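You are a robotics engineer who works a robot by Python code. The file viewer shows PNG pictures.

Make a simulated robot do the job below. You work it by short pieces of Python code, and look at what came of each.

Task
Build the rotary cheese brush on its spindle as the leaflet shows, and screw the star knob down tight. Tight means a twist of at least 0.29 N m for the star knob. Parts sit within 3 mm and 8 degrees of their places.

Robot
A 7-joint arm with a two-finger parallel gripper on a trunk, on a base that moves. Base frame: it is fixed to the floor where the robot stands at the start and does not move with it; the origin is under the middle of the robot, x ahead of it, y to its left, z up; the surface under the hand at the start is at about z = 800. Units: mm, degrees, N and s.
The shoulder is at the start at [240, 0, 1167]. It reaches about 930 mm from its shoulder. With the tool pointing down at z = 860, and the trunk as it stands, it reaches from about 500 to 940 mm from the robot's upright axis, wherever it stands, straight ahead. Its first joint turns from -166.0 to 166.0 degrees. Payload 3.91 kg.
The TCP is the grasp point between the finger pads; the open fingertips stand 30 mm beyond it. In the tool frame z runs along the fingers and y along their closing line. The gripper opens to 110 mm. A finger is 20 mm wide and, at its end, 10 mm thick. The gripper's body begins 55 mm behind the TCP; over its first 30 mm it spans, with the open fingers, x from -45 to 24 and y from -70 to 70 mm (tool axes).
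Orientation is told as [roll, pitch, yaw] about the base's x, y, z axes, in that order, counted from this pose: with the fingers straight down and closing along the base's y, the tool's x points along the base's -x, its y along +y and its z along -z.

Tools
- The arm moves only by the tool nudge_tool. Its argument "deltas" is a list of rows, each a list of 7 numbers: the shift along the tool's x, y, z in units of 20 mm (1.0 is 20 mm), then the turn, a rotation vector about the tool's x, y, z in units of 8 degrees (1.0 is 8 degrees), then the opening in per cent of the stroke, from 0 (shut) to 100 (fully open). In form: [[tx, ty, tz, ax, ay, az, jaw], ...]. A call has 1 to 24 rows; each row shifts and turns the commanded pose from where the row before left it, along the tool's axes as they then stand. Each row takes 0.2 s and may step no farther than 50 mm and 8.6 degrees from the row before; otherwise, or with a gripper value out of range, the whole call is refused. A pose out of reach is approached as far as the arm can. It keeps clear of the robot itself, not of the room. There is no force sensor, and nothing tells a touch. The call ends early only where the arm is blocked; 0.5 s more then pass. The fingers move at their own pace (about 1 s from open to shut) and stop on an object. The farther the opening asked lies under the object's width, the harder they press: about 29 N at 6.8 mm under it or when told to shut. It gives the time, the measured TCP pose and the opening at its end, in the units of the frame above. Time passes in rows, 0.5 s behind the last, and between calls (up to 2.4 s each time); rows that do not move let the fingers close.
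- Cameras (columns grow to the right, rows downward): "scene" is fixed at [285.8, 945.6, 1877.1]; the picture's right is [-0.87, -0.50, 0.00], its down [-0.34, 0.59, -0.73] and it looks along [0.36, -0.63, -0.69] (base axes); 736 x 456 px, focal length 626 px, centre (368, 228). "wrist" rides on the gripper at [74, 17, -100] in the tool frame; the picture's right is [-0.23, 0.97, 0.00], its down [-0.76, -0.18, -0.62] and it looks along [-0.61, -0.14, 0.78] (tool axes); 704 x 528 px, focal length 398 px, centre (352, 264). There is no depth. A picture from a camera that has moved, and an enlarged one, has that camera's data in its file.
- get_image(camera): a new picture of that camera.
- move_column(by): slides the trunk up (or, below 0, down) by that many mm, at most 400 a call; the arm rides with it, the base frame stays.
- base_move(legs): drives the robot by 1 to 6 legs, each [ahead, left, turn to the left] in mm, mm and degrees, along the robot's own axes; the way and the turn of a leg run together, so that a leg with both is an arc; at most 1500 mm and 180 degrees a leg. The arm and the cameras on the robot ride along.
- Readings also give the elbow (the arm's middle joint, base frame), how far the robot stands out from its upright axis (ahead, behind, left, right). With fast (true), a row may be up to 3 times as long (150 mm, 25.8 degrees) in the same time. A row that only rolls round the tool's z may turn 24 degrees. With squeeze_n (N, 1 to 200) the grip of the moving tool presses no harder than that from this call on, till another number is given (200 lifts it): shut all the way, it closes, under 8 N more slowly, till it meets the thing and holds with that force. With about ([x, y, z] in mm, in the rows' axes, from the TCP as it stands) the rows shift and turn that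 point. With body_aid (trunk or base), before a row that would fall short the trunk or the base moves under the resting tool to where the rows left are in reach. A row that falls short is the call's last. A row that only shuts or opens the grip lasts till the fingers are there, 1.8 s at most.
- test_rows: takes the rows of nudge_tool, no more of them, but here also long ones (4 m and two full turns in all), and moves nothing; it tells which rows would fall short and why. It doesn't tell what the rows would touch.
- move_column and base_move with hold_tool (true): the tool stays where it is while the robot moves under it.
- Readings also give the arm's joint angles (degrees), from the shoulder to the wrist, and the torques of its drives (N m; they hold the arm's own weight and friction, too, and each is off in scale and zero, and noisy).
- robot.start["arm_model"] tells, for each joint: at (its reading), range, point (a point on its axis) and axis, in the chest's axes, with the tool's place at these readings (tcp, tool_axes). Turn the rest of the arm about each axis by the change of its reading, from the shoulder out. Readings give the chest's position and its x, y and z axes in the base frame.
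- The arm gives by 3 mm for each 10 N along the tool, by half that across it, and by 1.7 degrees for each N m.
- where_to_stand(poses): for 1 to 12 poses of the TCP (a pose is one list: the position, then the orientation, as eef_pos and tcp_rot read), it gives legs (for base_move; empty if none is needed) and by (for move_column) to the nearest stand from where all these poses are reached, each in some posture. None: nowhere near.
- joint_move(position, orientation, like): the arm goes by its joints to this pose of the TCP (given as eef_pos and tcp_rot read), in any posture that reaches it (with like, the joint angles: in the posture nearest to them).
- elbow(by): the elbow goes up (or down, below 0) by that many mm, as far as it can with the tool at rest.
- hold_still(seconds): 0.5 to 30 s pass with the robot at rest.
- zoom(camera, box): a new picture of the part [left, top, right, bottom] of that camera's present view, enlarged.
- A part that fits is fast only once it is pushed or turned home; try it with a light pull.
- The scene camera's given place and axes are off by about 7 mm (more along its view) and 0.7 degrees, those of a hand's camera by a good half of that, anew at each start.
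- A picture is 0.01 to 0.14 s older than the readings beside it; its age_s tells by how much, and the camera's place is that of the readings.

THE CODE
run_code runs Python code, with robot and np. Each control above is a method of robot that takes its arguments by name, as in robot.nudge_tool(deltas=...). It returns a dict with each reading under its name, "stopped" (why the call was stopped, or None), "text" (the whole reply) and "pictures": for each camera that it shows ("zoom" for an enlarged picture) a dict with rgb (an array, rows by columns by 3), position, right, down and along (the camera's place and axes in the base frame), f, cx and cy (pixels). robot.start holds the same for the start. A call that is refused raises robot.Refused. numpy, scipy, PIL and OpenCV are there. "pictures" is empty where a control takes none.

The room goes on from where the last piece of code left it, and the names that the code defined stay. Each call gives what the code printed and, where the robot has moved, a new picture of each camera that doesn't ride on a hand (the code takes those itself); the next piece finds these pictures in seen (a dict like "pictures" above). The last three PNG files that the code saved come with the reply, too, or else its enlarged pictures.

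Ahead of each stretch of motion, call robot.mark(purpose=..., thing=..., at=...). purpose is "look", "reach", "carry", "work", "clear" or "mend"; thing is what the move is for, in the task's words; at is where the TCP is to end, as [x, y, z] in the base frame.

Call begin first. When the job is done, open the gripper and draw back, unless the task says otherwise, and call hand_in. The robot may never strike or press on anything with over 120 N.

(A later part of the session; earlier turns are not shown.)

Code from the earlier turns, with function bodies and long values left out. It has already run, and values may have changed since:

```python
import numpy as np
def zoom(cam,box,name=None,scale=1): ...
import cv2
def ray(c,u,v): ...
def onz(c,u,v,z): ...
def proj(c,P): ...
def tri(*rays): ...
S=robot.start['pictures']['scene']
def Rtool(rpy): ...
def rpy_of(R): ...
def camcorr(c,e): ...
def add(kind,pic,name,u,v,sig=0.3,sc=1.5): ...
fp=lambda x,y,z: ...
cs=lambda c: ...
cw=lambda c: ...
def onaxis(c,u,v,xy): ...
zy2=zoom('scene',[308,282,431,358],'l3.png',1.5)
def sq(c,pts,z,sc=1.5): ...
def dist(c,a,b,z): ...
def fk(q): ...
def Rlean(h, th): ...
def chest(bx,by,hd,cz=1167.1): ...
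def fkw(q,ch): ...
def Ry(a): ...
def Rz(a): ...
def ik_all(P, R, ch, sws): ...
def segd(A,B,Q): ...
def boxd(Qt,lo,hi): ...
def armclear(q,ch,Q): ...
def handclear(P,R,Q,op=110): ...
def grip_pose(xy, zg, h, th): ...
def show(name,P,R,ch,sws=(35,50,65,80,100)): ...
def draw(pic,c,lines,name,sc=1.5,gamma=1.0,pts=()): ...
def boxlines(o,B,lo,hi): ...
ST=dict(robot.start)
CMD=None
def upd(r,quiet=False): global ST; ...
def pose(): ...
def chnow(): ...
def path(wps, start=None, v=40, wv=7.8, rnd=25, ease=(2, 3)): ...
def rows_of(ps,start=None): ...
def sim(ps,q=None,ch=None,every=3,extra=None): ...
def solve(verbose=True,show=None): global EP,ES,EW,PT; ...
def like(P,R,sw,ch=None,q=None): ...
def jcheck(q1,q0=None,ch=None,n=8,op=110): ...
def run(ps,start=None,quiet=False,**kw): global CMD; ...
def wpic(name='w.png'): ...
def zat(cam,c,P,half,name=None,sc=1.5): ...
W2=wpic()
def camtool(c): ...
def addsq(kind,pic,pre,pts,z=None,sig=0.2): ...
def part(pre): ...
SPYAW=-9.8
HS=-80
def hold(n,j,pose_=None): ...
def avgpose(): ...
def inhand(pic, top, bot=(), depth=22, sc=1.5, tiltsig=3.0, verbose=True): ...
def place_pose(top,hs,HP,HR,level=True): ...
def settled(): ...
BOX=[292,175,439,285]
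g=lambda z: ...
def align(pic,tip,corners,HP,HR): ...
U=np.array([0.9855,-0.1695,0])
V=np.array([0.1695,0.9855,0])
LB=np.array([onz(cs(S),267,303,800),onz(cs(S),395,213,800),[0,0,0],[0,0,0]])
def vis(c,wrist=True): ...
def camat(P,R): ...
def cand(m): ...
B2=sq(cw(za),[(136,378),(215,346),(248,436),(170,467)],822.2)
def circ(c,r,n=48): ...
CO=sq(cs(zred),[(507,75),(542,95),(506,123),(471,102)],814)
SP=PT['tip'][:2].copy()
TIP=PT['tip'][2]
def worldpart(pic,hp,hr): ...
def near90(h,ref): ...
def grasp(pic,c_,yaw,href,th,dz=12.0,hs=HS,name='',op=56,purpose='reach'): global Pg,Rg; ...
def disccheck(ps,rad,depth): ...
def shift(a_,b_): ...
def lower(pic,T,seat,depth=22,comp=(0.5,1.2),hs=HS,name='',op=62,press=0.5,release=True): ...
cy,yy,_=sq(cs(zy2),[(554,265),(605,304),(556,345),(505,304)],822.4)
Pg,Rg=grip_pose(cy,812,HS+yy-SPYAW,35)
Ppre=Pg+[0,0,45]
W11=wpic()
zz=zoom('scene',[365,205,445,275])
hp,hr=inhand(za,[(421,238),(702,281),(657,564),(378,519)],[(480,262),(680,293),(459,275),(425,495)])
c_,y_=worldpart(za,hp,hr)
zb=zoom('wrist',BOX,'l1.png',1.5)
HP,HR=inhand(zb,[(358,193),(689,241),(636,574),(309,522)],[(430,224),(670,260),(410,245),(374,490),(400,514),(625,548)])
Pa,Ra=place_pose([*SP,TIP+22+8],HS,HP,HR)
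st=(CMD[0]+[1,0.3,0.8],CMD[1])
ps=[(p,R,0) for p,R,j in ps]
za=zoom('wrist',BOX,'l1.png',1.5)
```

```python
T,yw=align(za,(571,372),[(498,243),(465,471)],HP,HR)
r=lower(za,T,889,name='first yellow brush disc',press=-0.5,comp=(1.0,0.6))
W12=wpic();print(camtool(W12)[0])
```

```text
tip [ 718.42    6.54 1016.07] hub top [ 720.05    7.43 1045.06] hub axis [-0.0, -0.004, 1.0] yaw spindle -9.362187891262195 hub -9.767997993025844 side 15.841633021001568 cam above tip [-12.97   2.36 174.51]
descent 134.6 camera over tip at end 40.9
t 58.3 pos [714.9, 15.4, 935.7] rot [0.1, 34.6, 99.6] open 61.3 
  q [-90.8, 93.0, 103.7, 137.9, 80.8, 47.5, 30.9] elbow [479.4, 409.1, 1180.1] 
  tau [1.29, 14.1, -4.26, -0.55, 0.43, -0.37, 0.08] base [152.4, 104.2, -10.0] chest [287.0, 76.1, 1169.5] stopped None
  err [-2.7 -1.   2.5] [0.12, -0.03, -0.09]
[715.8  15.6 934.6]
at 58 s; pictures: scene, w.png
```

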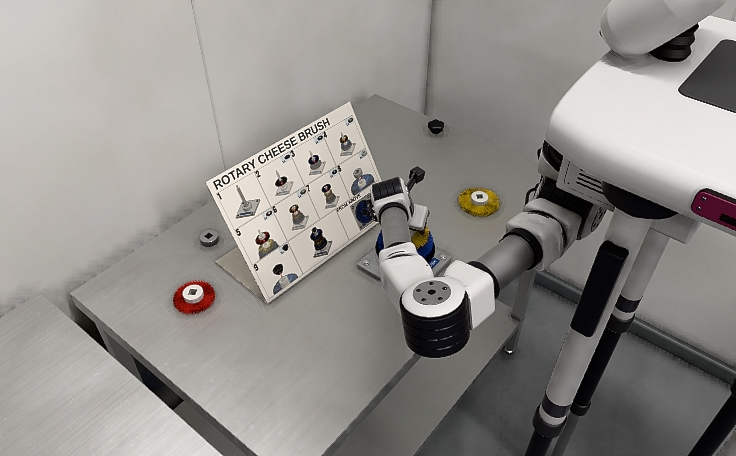

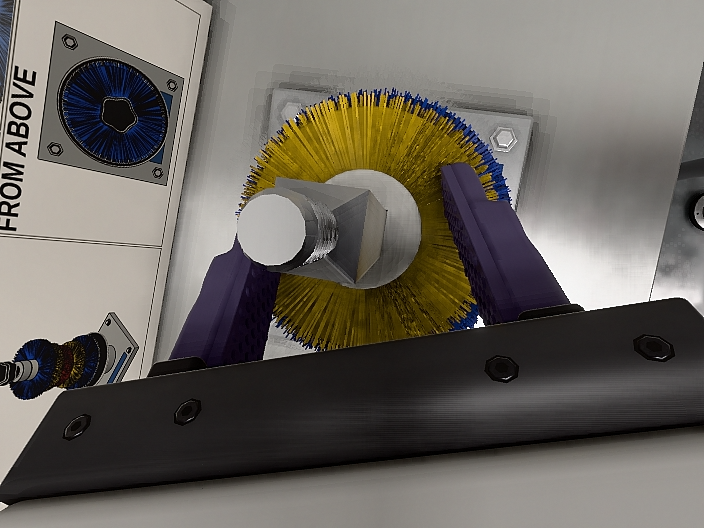

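```python
Sc=cs(S)
p=onz(Sc,510,350,0);print('foot',p,p@U,p@V)
print('leg/shelf corner',onaxis(Sc,521,322,p[:2]-20*U[:2]))
for q_ in [(42,294),(0,320),(220,456)]:
    p=onz(Sc,*q_,800);print(p,round(p@U),round(p@V))
for q_ in [(0,330),(108,385),(0,400),(0,455)]:
    p=onz(cw(W2),*q_,800);print('W2',p,round(p@U),round(p@V))
Sn=robot.get_image(camera='scene')['pictures']['scene']
zz=zoom('scene',[330,150,620,370])
P,R,pts,axs=fkw(np.array(ST['joint angles']),chnow())
def sph(c,ctr,r):
    d=ctr-c['position'];d/=np.linalg.norm(d);a=np.cross(d,[0,0,1]);a/=np.linalg.norm(a);b=np.cross(d,a)
    return [ctr+r*(a*np.cos(t)+b*np.sin(t)) for t in np.linspace(0,2*np.pi,40)]
L=[sph(cs(zz),pts[3]+s_*axs[3],55) for s_ in (-30,30)]+[sph(cs(zz),pts[5]+s_*axs[5],45) for s_ in (-20,20)]+[sph(cs(zz),pts[4]+t*(pts[5]-pts[4]),42) for t in (0,0.4,0.7)]+[sph(cs(zz),pts[2]+t*(pts[2]-pts[1]),48) for t in (0,0.7,1.4)]+[sph(cs(zz),pts[1],65)]
draw(zz,cs(zz),L,'l1.png')
```

```text
foot [ 509.3 -489.2    0. ] 584.8212911372128 -395.80333607903606
leg/shelf corner [ 496.3 -484.8  174. ]
[1380.8  493.4  800. ] 1277 720
[1398.9  588.4  800. ] 1279 817
[786.8 597.1 800. ] 674 722
W2 [1071.1  502.8  800. ] 970 677
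W2 [981.5 518.5 800. ] 879 677
W2 [1056.8  546.9  800. ] 949 718
W2 [1046.   580.3  800. ] 932 749
at 58 s; pictures: l1.png
```

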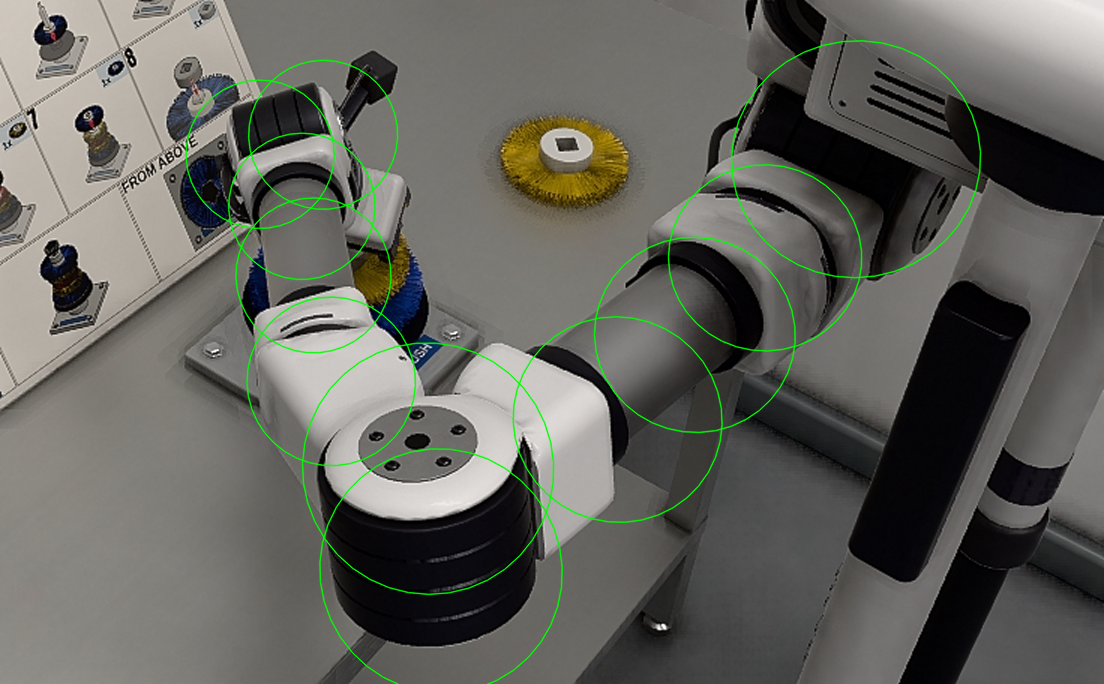

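```python
def rect_d(Q):
    e1,e2=LB[1]-LB[0],(LB[3]-LB[0]+LB[2]-LB[1])/2; D=Q-LB[0]
    a=np.clip(D@e1/(e1@e1),0,1);b=np.clip(D@e2/(e2@e2),0,1)
    return np.linalg.norm(D-a[...,None]*e1-b[...,None]*e2,axis=-1)-2
def arm_spheres(q,ch):
    P,R,pts,axs=fkw(q,ch); C=[];r=[]
    for s_ in (-25,25): C.append(pts[3]+s_*axs[3]);r.append(54)
    for s_ in (-12,12): C.append(pts[5]+s_*axs[5]);r.append(40)
    for t,rr in ((-0.25,45),(0,42),(0.15,36),(0.3,31),(0.42,31),(0.55,31),(0.68,34),(0.8,38)): C.append(pts[4]+t*(pts[5]-pts[4]));r.append(rr)
    for t,rr in ((0,56),(0.5,45),(1,42),(1.5,48),(1.9,52)): C.append(pts[2]+t*(pts[2]-pts[1]));r.append(rr)
    return np.array(C),np.array(r)
def hand_spheres(op=62):
    C=[[0,0,-170],[0,0,-140],[84,19,-110],[60,14,-128],[40,10,-140]];r=[40,42,20,12,14]
    for y in (-38,-13,13,38):
        for z in (-75,-100): C.append([0,y,z]);r.append(33)
    for z in (-50,-30,-10,5,20):
        for s_ in (-1,1): C.append([0,s_*(op/2+7),z]);r.append(14)
    return np.array(C,float),np.array(r,float)
HC,HRr=hand_spheres()
def stack_d(C,r):
    dxy=np.linalg.norm(C[:,:2]-SP,axis=1)
    return min((np.hypot(np.maximum(dxy-70,0),np.maximum(C[:,2]-STK,0))-r).min(),(np.hypot(np.maximum(dxy-11,0),np.maximum(C[:,2]-TIP,0))-r).min())
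STK=960
def clear_all(q,ch):
    P,R,_,_=fkw(q,ch);C,r=arm_spheres(q,ch);Hc=P+HC@R.T
    ont=(C@U>480)
    return (rect_d(C)-r).min(),(rect_d(Hc)-HRr).min(),(C[ont,2]-r[ont]-800).min(),stack_d(C,r)
def ch_at(su,sv,sz,hd=-9.76):
    R=Rz(np.radians(hd)); sh=su*U+sv*V+[0,0,sz]; return sh-R@[100,0,0],R
def search(c_,zg,ths,hs,sus,svs,szs,sws,dmax=700,top=3):
    for th in ths:
      for su in sus:
        res=[]
        for h in hs:
            P,R=grip_pose(c_,zg,h,th); hc=(rect_d(P+HC@R.T)-HRr).min()
            if hc<10: continue
            Wr=P-205*R[:,2]
            if rect_d(Wr)-42<10: continue
            for sv in svs:
                for sz in szs:
                    ch=ch_at(su,sv,sz); d=np.linalg.norm(Wr-su*U-sv*V-[0,0,sz])
                    if d>dmax: continue
                    done=set()
                    for sw,q in ik_all(P,R,ch,sws):
                        if q[1]<0 or sw in done or q[5]<0: continue
                        done.add(sw); c=clear_all(q,ch); res.append((min(c),h,sv,sz,sw,d,np.round(c),q.round(0)))
        res.sort(key=lambda a:-a[0])
        for a in res[:top]: print('th',th,'su',su,'min',round(a[0]),'h',a[1],'sv',a[2],'sz',a[3],'sw',a[4],'d',round(a[5]),a[6],a[7])
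        if not res: print('th',th,'su',su,'none')
import time;t0=time.time()
print('blue2 from left');search(B2[0],813,(45,55,62),range(-85,-20,10),(430,465),(420,520,620,720),(1000,1100),(60,90,120),top=2)
print('blue2 from right');search(B2[0],813,(45,55,62),range(5,70,10),(430,465),(-10,-110,-210,-310),(1000,1100),(-60,-90,-120),top=2)
print(time.time()-t0)
```

```text
blue2 from left
th 45 su 430 min -7 h -85 sv 520 sz 1000 sw 90 d 694 [ -7.  89. 114. 289.] [-8. 89. 90. 44. 58. 56. 50.]
th 45 su 430 min -8 h -85 sv 520 sz 1000 sw 120 d 694 [ -8.  89.  67. 262.] [-5. 78. 62. 44. 88. 66. 46.]
th 45 su 465 min 13 h -85 sv 620 sz 1000 sw 120 d 693 [ 13.  89.  66. 316.] [ 3. 78. 62. 45. 93. 62. 37.]
th 45 su 465 min 13 h -85 sv 520 sz 1000 sw 120 d 660 [ 13.  89.  44. 306.] [-11.  75.  64.  59.  91.  66.  37.]
th 55 su 430 min 18 h -85 sv 520 sz 1000 sw 120 d 683 [ 18.  95.  43. 290.] [-10.  74.  64.  50.  80.  59.  50.]
th 55 su 430 min 17 h -85 sv 520 sz 1000 sw 90 d 683 [ 17.  95.  99. 319.] [-13.  87.  92.  50.  48.  47.  57.]
th 55 su 465 min 38 h -85 sv 620 sz 1000 sw 120 d 678 [ 38.  95.  39. 342.] [-2. 74. 64. 52. 87. 53. 40.]
th 55 su 465 min 35 h -85 sv 620 sz 1000 sw 90 d 678 [ 35.  95.  99. 342.] [-5. 87. 92. 52. 56. 41. 46.]
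th 62 su 430 min 32 h -85 sv 520 sz 1000 sw 90 d 678 [ 32. 101.  83. 327.] [-15.  85.  93.  52.  39.  43.  65.]
th 62 su 430 min 28 h -85 sv 520 sz 1000 sw 120 d 678 [ 33. 101.  28. 304.] [-13.  72.  65.  52.  73.  54.  55.]
th 62 su 465 min 50 h -85 sv 620 sz 1000 sw 90 d 671 [ 50. 101.  84. 348.] [-8. 85. 93. 55. 47. 35. 54.]
th 62 su 465 min 46 h -85 sv 520 sz 1000 sw 90 d 644 [ 46. 101.  83. 327.] [-21.  85.  93.  66.  45.  37.  58.]
blue2 from right
th 45 su 430 min 20 h 65 sv -110 sz 1000 sw -120 d 689 [ 20. 107.  62. 132.] [  8.  78. -62.  47. -88.  67. -45.]
th 45 su 430 min 16 h 65 sv -110 sz 1000 sw -90 d 689 [ 16. 108. 114. 159.] [ 10.  89. -90.  47. -58.  56. -49.]
th 45 su 465 min 44 h 65 sv -210 sz 1000 sw -120 d 686 [ 44. 107.  60. 190.] [ -0.  77. -63.  48. -93.  63. -36.]
th 45 su 465 min 41 h 65 sv -110 sz 1000 sw -120 d 655 [ 43. 107.  41. 173.] [ 14.  74. -64.  61. -91.  66. -37.]
th 55 su 430 min 42 h 65 sv -110 sz 1000 sw -90 d 678 [ 42. 117.  99. 186.] [ 15.  87. -92.  52. -48.  47. -57.]
th 55 su 430 min 40 h 55 sv -210 sz 1000 sw -120 d 679 [ 40.  94.  40. 196.] [  2.  74. -64.  52. -95.  49. -29.]
th 55 su 465 min 64 h 65 sv -210 sz 1000 sw -90 d 671 [ 64. 117.  99. 249.] [  8.  87. -92.  55. -56.  41. -45.]
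th 55 su 465 min 59 h 65 sv -110 sz 1000 sw -90 d 644 [ 59. 117.  99. 189.] [ 21.  87. -92.  65. -54.  42. -49.]
th 62 su 430 min 64 h 65 sv -210 sz 1000 sw -90 d 697 [ 64. 126.  83. 213.] [  3.  85. -92.  42. -40.  41. -63.]
th 62 su 430 min 59 h 65 sv -110 sz 1000 sw -90 d 673 [ 59. 126.  82. 198.] [ 18.  85. -93.  54. -39.  43. -65.]
th 62 su 465 min 80 h 65 sv -210 sz 1000 sw -90 d 664 [ 80. 126.  83. 259.] [ 10.  85. -93.  58. -48.  34. -53.]
th 62 su 465 min 73 h 65 sv -110 sz 1000 sw -90 d 639 [ 73. 126.  83. 192.] [ 24.  85. -93.  67. -45.  37. -58.]
1.768122911453247
at 58 s; pictures: none, as the robot has not moved
```

```python
print('blue2 from left');search(B2[0],813,(35,42,48,55),range(-120,-75,5),(465,),(420,470,520,570,620),(1000,1080,1160),(60,90,120),top=2,dmax=705)
print('blue2 from right');search(B2[0],813,(35,42,48,55),range(50,100,5),(440,465),(40,-10,-60,-110,-160,-210),(1000,1080,1160),(-60,-90,-120),top=2,dmax=705)
print('collar from left');search(CO[0],803,(20,28,35,45),range(-120,-45,10),(430,465),(370,420,470,520,570,620),(1000,1080,1160),(60,90,120),top=2,dmax=700)
```

```text
blue2 from left
th 35 su 465 min -11 h -90 sv 520 sz 1000 sw 120 d 686 [-11.  93.  73. 266.] [-4. 79. 62. 48. 94. 76. 42.]
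th 35 su 465 min -11 h -85 sv 520 sz 1000 sw 120 d 677 [-11.  86.  66. 275.] [-6. 78. 62. 53. 97. 75. 35.]
th 42 su 465 min 10 h -90 sv 520 sz 1000 sw 120 d 676 [ 10.  96.  57. 288.] [-8. 77. 63. 53. 89. 71. 44.]
th 42 su 465 min 9 h -90 sv 570 sz 1000 sw 120 d 691 [  9.  96.  68. 294.] [-1. 78. 62. 46. 90. 69. 44.]
th 48 su 465 min 26 h -95 sv 570 sz 1000 sw 120 d 696 [ 26. 110.  64. 297.] [-2. 78. 62. 43. 81. 68. 54.]
th 48 su 465 min 25 h -95 sv 520 sz 1000 sw 120 d 683 [ 25. 110.  54. 291.] [-9. 76. 63. 50. 81. 70. 54.]
th 55 su 465 min 44 h -95 sv 570 sz 1000 sw 120 d 691 [ 44. 118.  49. 315.] [-5. 75. 63. 46. 75. 63. 57.]
th 55 su 465 min 43 h -90 sv 620 sz 1000 sw 120 d 691 [ 43. 106.  49. 335.] [ 0. 75. 63. 45. 80. 57. 50.]
blue2 from right
th 35 su 440 min -1 h 60 sv -110 sz 1000 sw -120 d 686 [ -1.  93.  72. 122.] [  5.  79. -62.  48. -99.  73. -33.]
th 35 su 440 min -3 h 65 sv -110 sz 1000 sw -120 d 695 [ -3. 101.  80. 112.] [  3.  80. -61.  43. -95.  75. -41.]
th 35 su 465 min 18 h 65 sv -160 sz 1000 sw -120 d 687 [ 18. 101.  73. 153.] [  1.  79. -62.  48. -98.  73. -34.]
th 35 su 465 min 18 h 65 sv -110 sz 1000 sw -120 d 671 [ 18. 101.  62. 148.] [  8.  78. -62.  55. -97.  75. -35.]
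th 42 su 440 min 20 h 60 sv -160 sz 1000 sw -120 d 687 [ 20.  96.  65. 153.] [  3.  78. -62.  48. -96.  65. -33.]
th 42 su 440 min 19 h 65 sv -160 sz 1000 sw -120 d 697 [ 19. 105.  73. 142.] [  1.  79. -62.  42. -92.  67. -42.]
th 42 su 465 min 39 h 70 sv -160 sz 1000 sw -120 d 685 [ 39. 114.  63. 168.] [  4.  78. -62.  49. -90.  69. -43.]
th 42 su 465 min 38 h 65 sv -160 sz 1000 sw -120 d 674 [ 38. 105.  55. 177.] [  5.  76. -63.  54. -94.  67. -35.]
th 48 su 440 min 37 h 65 sv -160 sz 1000 sw -120 d 688 [ 37. 110.  57. 163.] [  4.  77. -63.  47. -88.  62. -43.]
th 48 su 440 min 36 h 70 sv -160 sz 1000 sw -120 d 701 [ 36. 121.  68. 147.] [  2.  78. -62.  40. -83.  66. -52.]
th 48 su 465 min 55 h 75 sv -160 sz 1000 sw -120 d 690 [ 55. 130.  59. 171.] [  4.  77. -63.  46. -82.  68. -53.]
th 48 su 465 min 55 h 70 sv -210 sz 1000 sw -120 d 693 [ 55. 121.  61. 188.] [ -1.  77. -63.  45. -86.  63. -45.]
th 55 su 440 min 53 h 70 sv -160 sz 1000 sw -90 d 694 [ 53. 128.  99. 193.] [  8.  87. -91.  44. -45.  51. -62.]
th 55 su 440 min 52 h 65 sv -210 sz 1000 sw -90 d 694 [ 52. 117.  99. 212.] [  3.  87. -91.  44. -51.  44. -52.]
th 55 su 465 min 70 h 75 sv -210 sz 1000 sw -90 d 699 [ 70. 136.  99. 215.] [  2.  87. -91.  41. -44.  53. -64.]
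th 55 su 465 min 70 h 75 sv -160 sz 1000 sw -90 d 685 [ 70. 136.  99. 213.] [ 10.  87. -92.  49. -44.  53. -64.]
collar from left
th 20 su 430 min 48 h -100 sv 520 sz 1000 sw 120 d 696 [ 48.  78.  89. 306.] [-12.  82.  61.  43.  99.  94.  62.]
th 20 su 430 min 48 h -100 sv 520 sz 1000 sw 90 d 696 [ 48.  78. 135. 328.] [-15.  92.  89.  43.  71.  83.  63.]
th 20 su 465 min 66 h -120 sv 570 sz 1000 sw 120 d 694 [ 66.  88.  87. 338.] [-8. 81. 61. 44. 98. 99. 76.]
th 20 su 465 min 64 h -110 sv 620 sz 1000 sw 120 d 693 [ 64.  87.  86. 364.] [-4. 81. 61. 45. 99. 94. 63.]
th 28 su 430 min 73 h -100 sv 570 sz 1000 sw 120 d 699 [ 73.  88.  85. 341.] [-10.  81.  61.  41.  93.  88.  62.]
th 28 su 430 min 73 h -100 sv 570 sz 1000 sw 90 d 699 [ 73.  88. 129. 367.] [-12.  91.  90.  41.  65.  78.  64.]
th 28 su 465 min 89 h -120 sv 570 sz 1000 sw 90 d 699 [ 89.  91. 129. 357.] [-12.  91.  90.  41.  62.  87.  81.]
th 28 su 465 min 86 h -110 sv 620 sz 1000 sw 90 d 691 [ 86.  93. 129. 403.] [-10.  91.  90.  46.  64.  79.  67.]
th 35 su 430 min 92 h -100 sv 570 sz 1080 sw 90 d 700 [ 92.  93. 155. 379.] [-14.  84.  92.  41.  59.  70.  71.]
th 35 su 430 min 92 h -100 sv 520 sz 1000 sw 90 d 692 [ 92.  93. 122. 338.] [-21.  90.  90.  45.  57.  76.  69.]
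th 35 su 465 min 95 h -120 sv 470 sz 1000 sw 90 d 700 [ 98.  95. 122. 282.] [-22.  90.  90.  41.  55.  91.  91.]
th 35 su 465 min 94 h -110 sv 470 sz 1000 sw 60 d 679 [ 95.  94. 154. 290.] [-25. 103. 117.  52.  27.  74.  89.]
th 45 su 430 min 93 h -100 sv 420 sz 1000 sw 60 d 700 [105.  93. 128. 261.] [-26.  98. 119.  40.  16.  75.  92.]
th 45 su 430 min 93 h -100 sv 470 sz 1000 sw 60 d 694 [113.  93. 128. 301.] [-24.  99. 119.  44.  16.  71.  89.]
th 45 su 465 min 98 h -110 sv 420 sz 1000 sw 60 d 692 [112.  98. 128. 250.] [-28.  99. 119.  45.  17.  80.  99.]
th 45 su 465 min 98 h -110 sv 470 sz 1000 sw 60 d 686 [123.  98. 128. 291.] [-25. 100. 119.  48.  17.  76.  95.]
at 58 s; pictures: none, as the robot has not moved
```

```python
def sim2(ps,q=None,ch=None,every=3):
    q=np.array(ST['joint angles'] if q is None else q,float); ch=ch or chnow(); worst=np.full(4,1e9)
    for i,p in enumerate(ps):
        q0=q; q=sim([p],q,ch,every=0); c=np.array(clear_all(q,ch)); worst=np.minimum(worst,c); P,R,pts,_=fkw(q,ch)
        if every and (i%every==every-1 or i==len(ps)-1):
            print(i,p[0].round(0),q.round(0),'dq',round(np.abs(q-q0).max()),'el',pts[3].round(0),'arm-leaf,hand-leaf,table,stack',c.round(0),'SHORT' if np.linalg.norm(P-p[0])>1.5 else '')
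    print('worst',worst.round(0)); return q
STK=912
cr,yr,_=part('r');print(cr,yr)
HSR=-66
Pg,Rg=grip_pose(cr,812.8,HSR+yr-SPYAW,35)
st=(CMD[0]+[-2.2,-0.9,1],CMD[1])
Ppre=Pg+[0,0,50]
ps=path([(st[0]+[-2,12,25],st[1],62,18),(st[0]+[10,120,45],st[1],62),((890,350,965),Rlean(-50,35),62),(Ppre+[-25,5,25],Rg,62),(Ppre,Rg,62,20)],start=st,v=42)
ps=[(p,R,62) for p,R,j in ps]
print(len(ps));qq=sim2(ps,every=2)
qq=sim2(path([(Pg,Rg,62)],start=(Ppre,Rg)),qq)
Pa,Ra=grip_pose(SP,TIP+21,HSR,35)
ps2=path([(Pg+[-5,0,35],Rg,0,20),((880,330,990),Rlean(-50,35),0),(Pa+[45,90,14],Ra,0),(Pa+[0,0,12],Ra,0,25),(Pa,Ra,0,10),(Pa-[0,0,113],Ra,0)],start=(Pg,Rg),v=34,wv=6)
qq=sim2(ps2,qq)
print(robot.test_rows(deltas=rows_of(ps+[(Pg,Rg,62),(Pg+[-5,0,35],Rg,0),((np.array([880,330,990.])),Rlean(-50,35),0),(Pa,Ra,0),(Pa-[0,0,113],Ra,0)],st))['text'])
```

```text
[1073.7  335.   822.5] 24.2
18
1 [714.  28. 952.] [-93.  94. 101. 138.  76.  50.  34.] dq 3 el [ 462.  412. 1187.] arm-leaf,hand-leaf,table,stack [279. 143. 277. 122.] 
3 [721.  93. 971.] [-101.   93.   97.  133.   67.   57.   48.] dq 8 el [ 411.  419. 1186.] arm-leaf,hand-leaf,table,stack [300. 162. 295. 183.] 
5 [750. 167. 977.] [-105.   92.   95.  123.   63.   62.   56.] dq 5 el [ 390.  420. 1180.] arm-leaf,hand-leaf,table,stack [304. 157. 300. 245.] 
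7 [800. 233. 973.] [-103.   91.   95.  111.   62.   63.   56.] dq 6 el [ 403.  420. 1175.] arm-leaf,hand-leaf,table,stack [292. 130. 295. 299.] 
9 [851. 299. 968.] [-99.  91.  95.  98.  61.  63.  57.] dq 7 el [ 428.  418. 1170.] arm-leaf,hand-leaf,table,stack [287. 107. 291. 331.] 
11 [909. 347. 959.] [-92.  90.  96.  84.  62.  61.  55.] dq 7 el [ 471.  410. 1163.] arm-leaf,hand-leaf,table,stack [270. 104. 281. 319.] 
13 [987. 347. 935.] [-81.  88.  98.  71.  64.  56.  48.] dq 7 el [ 538.  386. 1152.] arm-leaf,hand-leaf,table,stack [210.  47. 258. 299.] 
15 [1049.  343.  910.] [-70.  86.  98.  56.  65.  53.  45.] dq 7 el [ 596.  351. 1136.] arm-leaf,hand-leaf,table,stack [160.  56. 233. 278.] 
17 [1066.  340.  893.] [-65.  84.  98.  49.  64.  54.  48.] dq 2 el [ 617.  333. 1124.] arm-leaf,hand-leaf,table,stack [143.  52. 216. 270.] 
worst [143.  47. 216. 107.]
2 [1066.  340.  843.] [-63.  79.  98.  44.  64.  52.  52.] dq 2 el [ 625.  320. 1096.] arm-leaf,hand-leaf,table,stack [126.  49. 166. 247.] 
worst [126.  49. 166. 247.]
2 [1049.  339.  884.] [-69.  83.  99.  54.  65.  53.  48.] dq 6 el [ 601.  346. 1121.] arm-leaf,hand-leaf,table,stack [147.  52. 206. 275.] 
5 [968. 335. 936.] [-83.  88.  98.  76.  64.  56.  48.] dq 6 el [ 522.  393. 1154.] arm-leaf,hand-leaf,table,stack [214.  45. 259. 304.] 
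8 [886. 325. 986.] [-95.  92.  94.  91.  61.  62.  52.] dq 5 el [ 449.  415. 1181.] arm-leaf,hand-leaf,table,stack [287. 113. 309. 327.] 
11 [ 838.  252. 1022.] [-101.   96.   92.  107.   60.   61.   46.] dq 5 el [ 417.  417. 1207.] arm-leaf,hand-leaf,table,stack [306. 131. 345. 329.] 
14 [ 794.  170. 1055.] [-103.  100.   87.  121.   58.   59.   40.] dq 4 el [ 404.  414. 1234.] arm-leaf,hand-leaf,table,stack [329. 165. 379. 283.] 
17 [ 752.   92. 1081.] [-102.  104.   82.  132.   57.   55.   31.] dq 3 el [ 408.  408. 1261.] arm-leaf,hand-leaf,table,stack [352. 194. 405. 252.] 
20 [ 720.   29. 1079.] [-99. 109.  81. 141.  60.  47.  19.] dq 4 el [ 426.  397. 1291.] arm-leaf,hand-leaf,table,stack [363. 206. 405. 223.] 
23 [ 714.   16. 1026.] [-96. 110.  91. 144.  70.  39.  14.] dq 6 el [ 446.  394. 1291.] arm-leaf,hand-leaf,table,stack [337. 181. 352. 172.] 
26 [714.  16. 954.] [-90. 108. 107. 144.  87.  31.   9.] dq 3 el [ 477.  393. 1273.] arm-leaf,hand-leaf,table,stack [300. 144. 281. 117.] 
worst [129.  33. 172. 117.]
every row is in reach
at 58 s; pictures: scene
```

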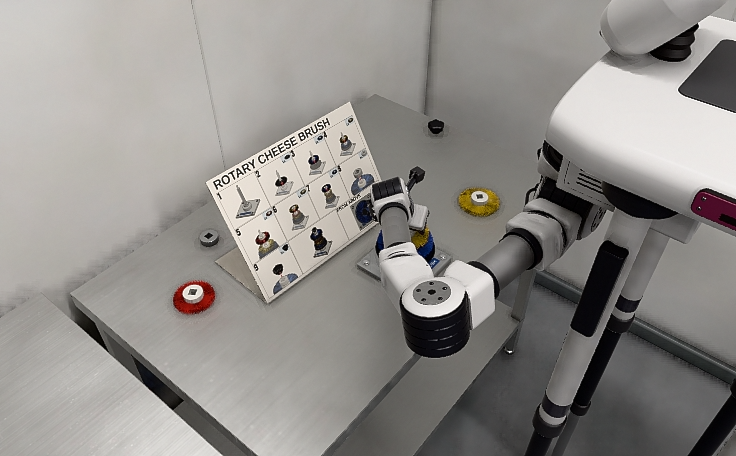

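```python
ps=path([(st[0]+[-2,12,25],st[1],62,18),(st[0]+[10,120,45],st[1],62),((880,370,965),Rlean(-52,35),62),((1000,380,935),Rlean(-38,35),62),(Ppre+[-8,8,15],Rg,62),(Ppre,Rg,62,20)],start=st,v=42)
ps=[(p,R,62) for p,R,j in ps]
print(len(ps));qq=sim2(ps,every=0)
robot.mark(purpose='reach',thing='red brush disc',at=Pg.round(0).tolist())
r=run(ps,st)
W13=wpic()
za=zat('wrist',cw(W13),cr,50,'l1.png');print(camtool(za)[0],rpy_of(camtool(za)[1]))
zco=zat('wrist',cw(W13),CO[0],60,'l2.png')
```

```text
19
worst [143.  52. 216. 106.]
t 62.6 pos [1066.9, 339.8, 890.1] rot [-0.2, 34.8, 147.7] open 61.9 
  q [-65.5, 83.0, 97.0, 49.3, 65.3, 54.1, 48.1] elbow [619.2, 332.7, 1121.3] 
  tau [0.42, 29.05, -4.8, -0.11, -0.14, -0.61, -0.04] base [152.4, 104.2, -10.0] chest [287.4, 76.0, 1169.4] stopped None
  err [ 0.6  0.2 -3. ] [0.25, 0.08, -0.19]
[1067.1  340.7  890.4] [ -0.   34.8 147.8]
at 63 s; pictures: scene, w.png, l1.png, l2.png
```

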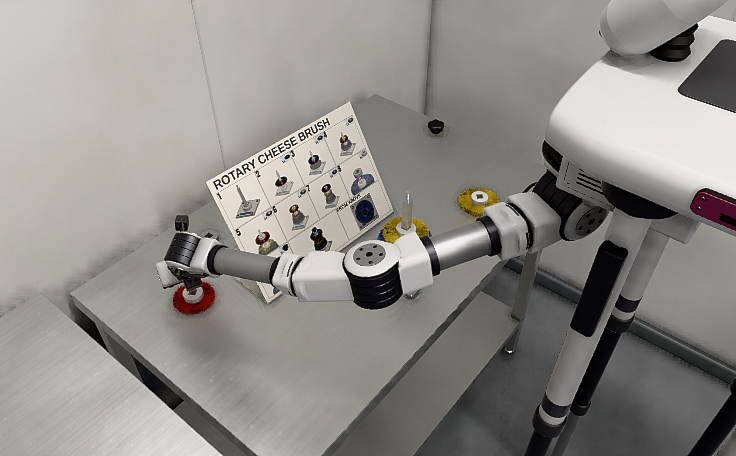

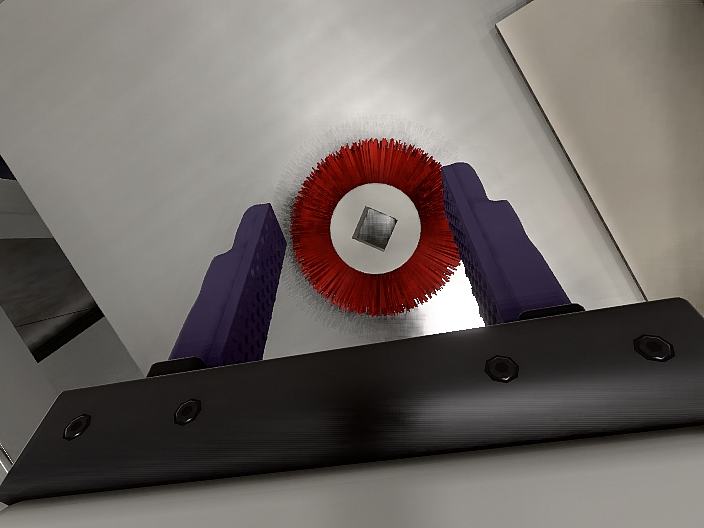

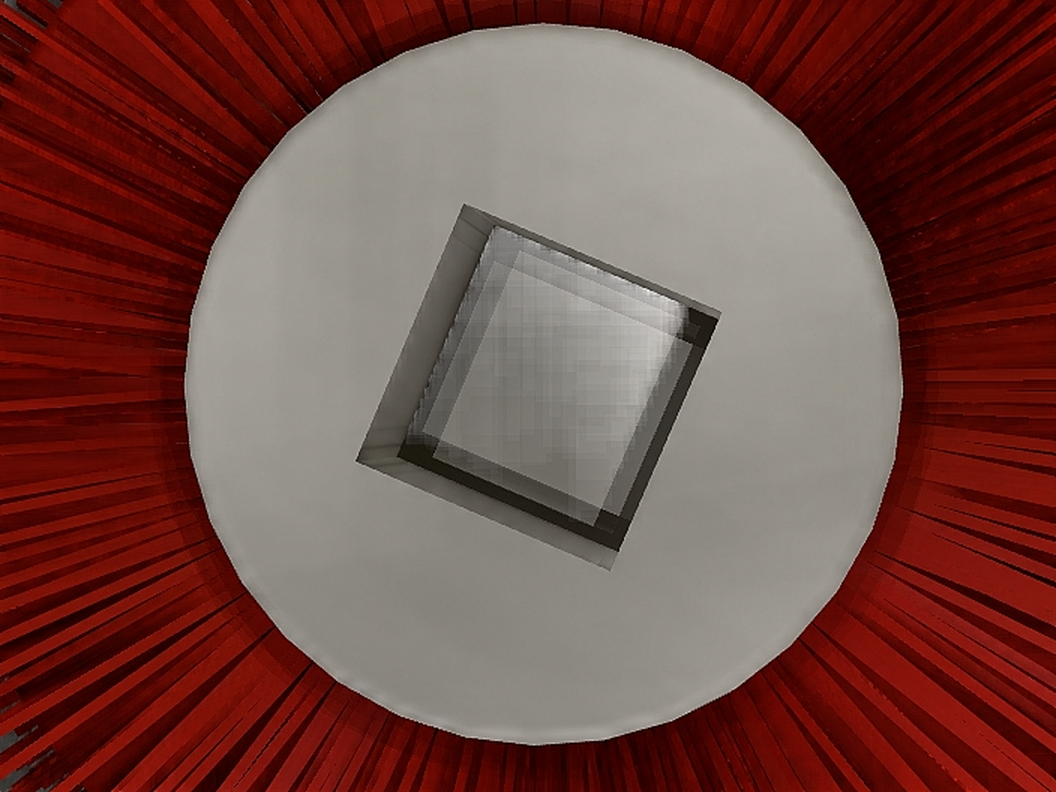

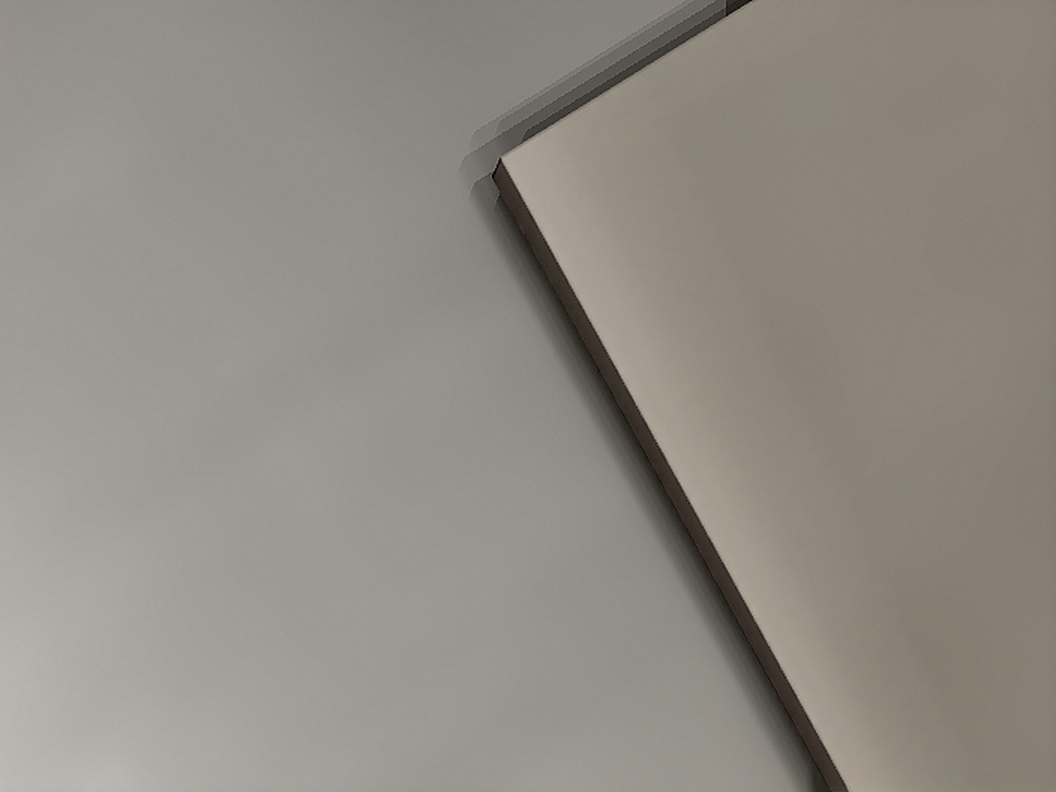

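```python
hp,hr=inhand(za,[(464,204),(721,312),(611,571),(356,460)],[(510,233),(700,312),(488,243),(403,445),(420,467),(605,546)])
c_,y_=worldpart(za,hp,hr)
print('leaflet base corner',onz(cw(zco),500/1.5,157/1.5,803))
r=grasp(za,c_,y_,-32,35,dz=10.0,hs=HSR,name='red brush disc')
zb=zoom('wrist',BOX,'l1.png',1.5);print(camtool(zb)[0])
```

```text
hub top [1074.23  334.42  821.19] tilt [-0.11  0.18] yaw 24.12 in tool [-31.75   1.52  62.21] rms 0.42
leaflet base corner [1108.4  223.7  803. ]
t 64.8 pos [1065.1, 337.8, 843.7] rot [0.0, 35.5, 148.2] open 42.3 
  q [-64.2, 78.5, 97.2, 46.2, 65.8, 51.2, 51.1] elbow [620.3, 325.1, 1093.3] 
  tau [0.3, 25.5, -3.84, 0.5, 0.03, -0.06, 0.01] base [152.4, 104.2, -10.0] chest [287.0, 75.9, 1169.5] stopped None
  err [-1.8 -1.2  2.2] [-0.26, -0.42, 0.27]
[1065.6  338.4  843.2]
at 65 s; pictures: scene, l1.png
```

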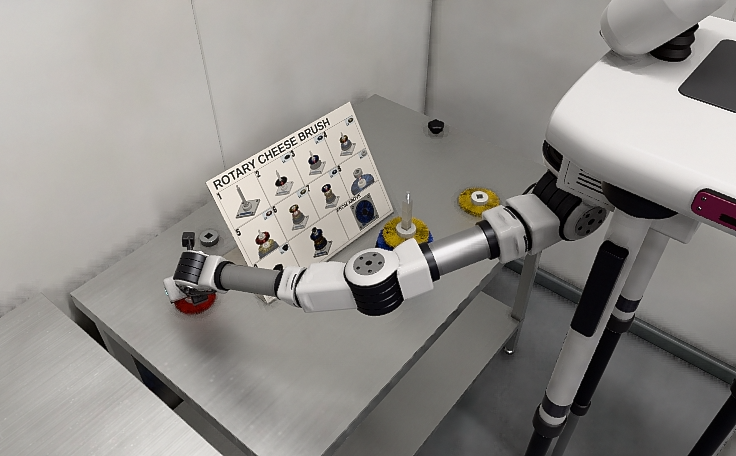

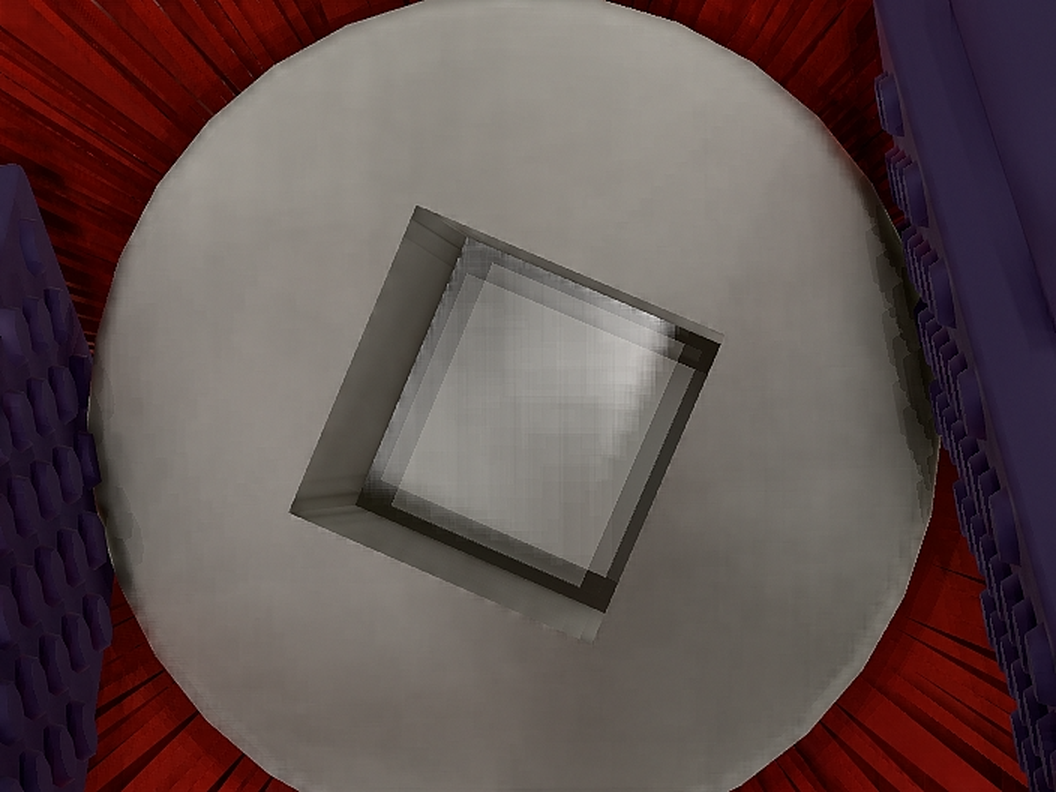

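```python
HP,HR=inhand(zb,[(416,205),(724,334),(594,643),(289,513)],[(480,243),(700,336),(460,256),(362,492),(380,516),(590,606)])
st=(CMD[0]+[-1.2,-0.8,0.5],CMD[1])
robot.mark(purpose='carry',thing='red brush disc',at=[714,16,955])
r=run([(st[0]+[0,0,d],st[1],0) for d in (4,11,16)],st)
zc=zoom('wrist',BOX,'l1.png',1.5);print(camtool(zc)[0])
def shift(a_,b_,pts):
    out=[]
    for (x,y) in pts:
        x0,y0=int(x/1.5-28),int(y/1.5-28);A_=g(a_)[y0:y0+56,x0:x0+56];B_=g(b_)[y0:y0+56,x0:x0+56]
        out.append(np.round(cv2.phaseCorrelate(A_.copy(),B_.copy(),cv2.createHanningWindow((56,56),cv2.CV_32F))[0],2).tolist())
    return out
CP=[(416,205),(724,334),(289,513)]
print(shift(zb,zc,CP))
```

```text
hub top [1072.18  334.49  821.74] tilt [-0.08  0.14] yaw 24.82 in tool [-6.29 -0.15 21.93] rms 0.41
t 65.8 pos [1065.7, 336.6, 858.7] rot [0.1, 35.2, 148.3] open 42.3 
  q [-64.9, 80.0, 97.3, 48.0, 65.9, 51.8, 49.4] elbow [620.0, 325.9, 1101.0] 
  tau [0.9, 29.51, -5.27, 0.26, -0.37, -0.46, 0.02] base [152.4, 104.2, -10.0] chest [287.4, 76.0, 1169.4] stopped None
  err [ 0.  -1.6  0.7] [-0.18, -0.13, 0.31]
[1066.4  338.3  858. ]
[[0.18, 0.21], [0.03, 0.25], [-0.21, -0.18]]
at 66 s; pictures: scene, l1.png
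```

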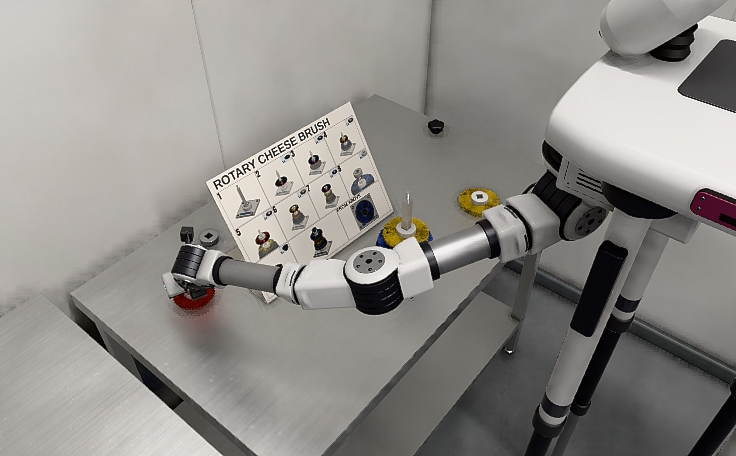

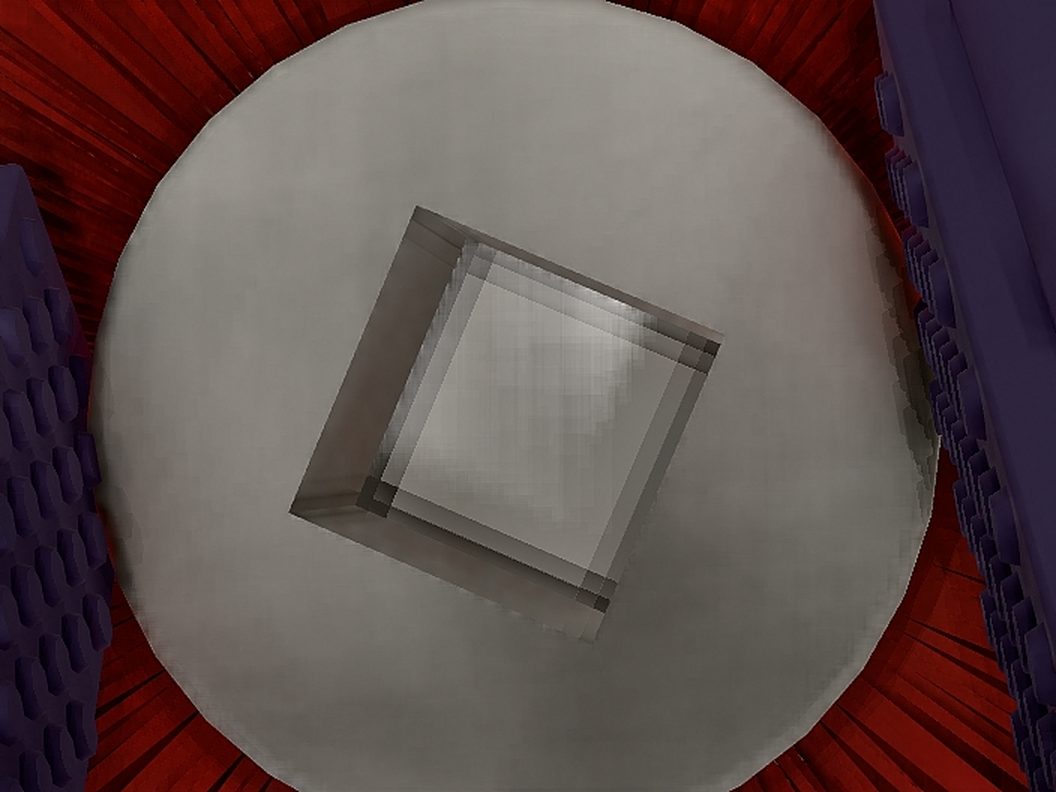

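```python
Pa,Ra=place_pose([*SP,TIP+22+8],HSR,HP,HR);print(Pa,rpy_of(Ra))
st=avgpose()
ps=path([((1000,375,875),Rlean(-38,35),0,26),((890,360,900),Rlean(-50,35),0),((790,180,1020),Ra,0),(Pa+[35,75,14],Ra,0),(Pa+[0,0,12],Ra,0,25),(Pa,Ra,0,10)],start=st,v=35,wv=6)
ps=[(p,R,0) for p,R,j in ps]
print(len(ps));qq=sim2(ps,every=4);disccheck(ps,46,22)
r=run(ps,st)
za=zoom('wrist',BOX,'l1.png',1.5)
print(camtool(za)[0],rpy_of(camtool(za)[1]),proj(cw(za),PT['tip'])*1.5,shift(zb,za,CP))
```

```text
[ 714.1   15.3 1067.6] [ -0.2  35.6 113.5]
23
3 [993. 371. 876.] [-78.  81.  97.  61.  65.  57.  56.] dq 5 el [ 553.  374. 1112.] arm-leaf,hand-leaf,table,stack [200.  64. 199. 288.] 
7 [879. 339. 914.] [-96.  85.  98.  88.  65.  61.  59.] dq 6 el [ 449.  413. 1134.] arm-leaf,hand-leaf,table,stack [263.  97. 236. 321.] 
11 [821. 236. 983.] [-101.   91.   94.  110.   63.   61.   51.] dq 5 el [ 412.  419. 1175.] arm-leaf,hand-leaf,table,stack [288. 119. 304. 303.] 
15 [ 768.  132. 1053.] [-103.   98.   86.  127.   60.   59.   38.] dq 5 el [ 403.  416. 1224.] arm-leaf,hand-leaf,table,stack [334. 176. 376. 257.] 
19 [ 724.   37. 1080.] [-100.  106.   80.  140.   61.   50.   20.] dq 4 el [ 423.  403. 1272.] arm-leaf,hand-leaf,table,stack [362. 205. 404. 226.] 
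22 [ 714.   15. 1068.] [-98. 108.  82. 143.  64.  46.  15.] dq 1 el [ 435.  399. 1283.] arm-leaf,hand-leaf,table,stack [358. 202. 392. 207.] 
worst [137.  51. 182. 207.]
(to axis, over tip, to leaflet) [(433, -199, 89), (427, -195, 81), (421, -189, 76), (410, -183, 71), (390, -176, 61), (368, -169, 56), (345, -160, 58), (319, -146, 60), (289, -129, 64), (260, -111, 77), (230, -94, 92), (200, -77, 107), (170, -60, 123), (140, -42, 138), (111, -24, 152), (82, -6, 165), (53, 11, 178), (27, 20, 187), (2, 21, 192), (-22, 20, 195), (-40, 18, 197), (-46, 11, 194), (-46, 8, 193)]
t 70.7 pos [713.4, 15.9, 1067.8] rot [-0.2, 35.4, 113.6] open 42.3 
  q [-98.0, 109.5, 82.4, 143.3, 63.1, 44.3, 15.9] elbow [434.1, 394.6, 1291.8] 
  tau [0.58, 11.96, -4.8, -2.1, 0.06, -1.0, 0.06] base [152.4, 104.2, -10.0] chest [287.4, 76.0, 1169.9] stopped None
  err [-0.7  0.6  0.2] [0.18, 0.07, 0.08]
[ 714.2   16.1 1067.6] [ -0.2  35.5 113.6] [558.6 416.5] [[0.22, 0.12], [2.9, -6.27], [-0.45, -0.28]]
at 71 s; pictures: scene, l1.png
```

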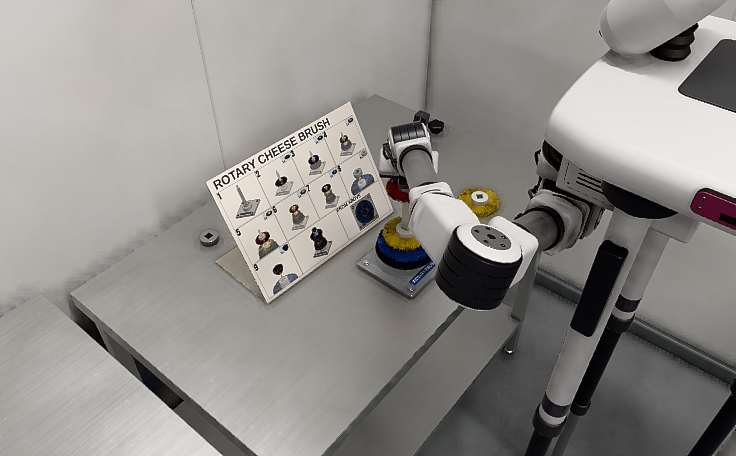

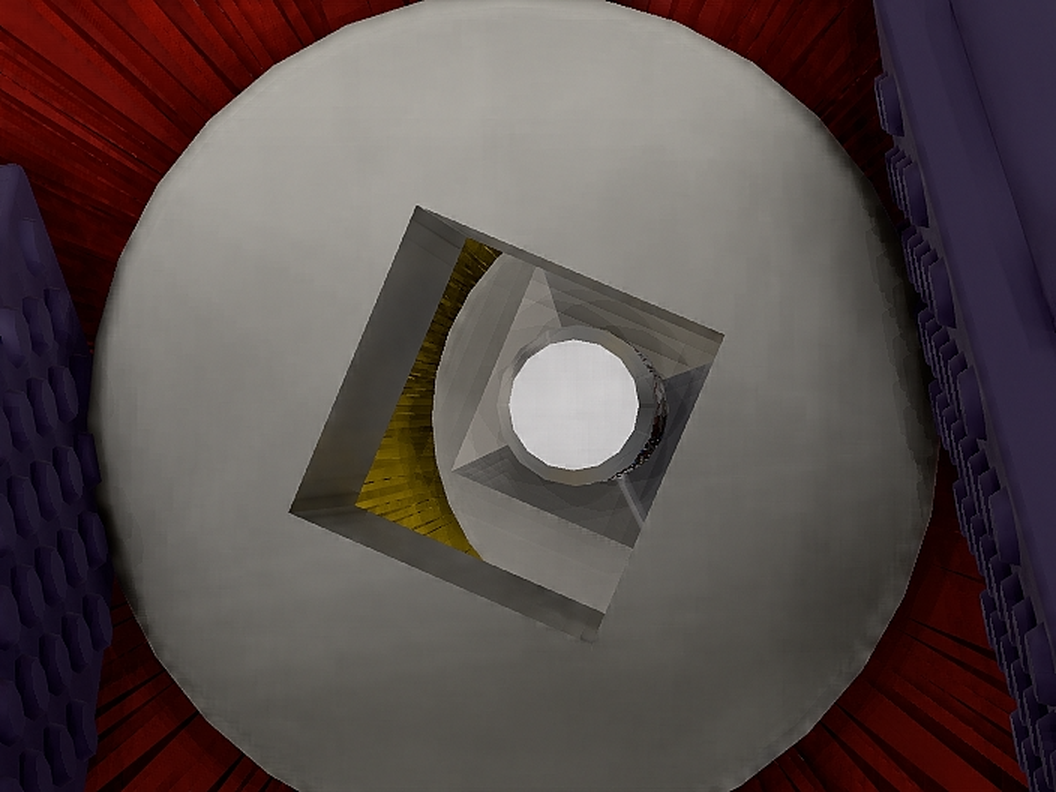

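```python
T,yw=align(za,(574,404),[(540,262),(452,470)],HP,HR)
r=lower(za,T,911,hs=HSR,name='red brush disc',press=-0.5,comp=(1.0,0.6))
W14=wpic();print(camtool(W14)[0])
```

```text
tip [ 716.64    7.43 1016.07] hub top [ 717.4     9.2  1046.07] hub axis [0.001, -0.001, 1.0] yaw spindle -10.09739123495811 hub -9.777800663704944 side 15.612575842471728 cam above tip [-14.46  -0.13 175.34]
descent 112.6 camera over tip at end 62.8
t 74.0 pos [715.2, 16.7, 959.3] rot [-0.4, 35.7, 113.6] open 61.6 
  q [-91.0, 106.9, 105.6, 143.7, 86.6, 31.7, 9.3] elbow [477.7, 396.4, 1262.2] 
  tau [1.23, 14.11, -1.42, 2.01, -0.11, 1.38, -0.02] base [152.5, 104.3, -10.0] chest [288.1, 77.5, 1170.2] stopped None
  err [1.1 1.9 4.3] [-0.03, -0.2, 0.19]
[716.1  16.3 959. ]
at 74 s; pictures: scene, w.png
```

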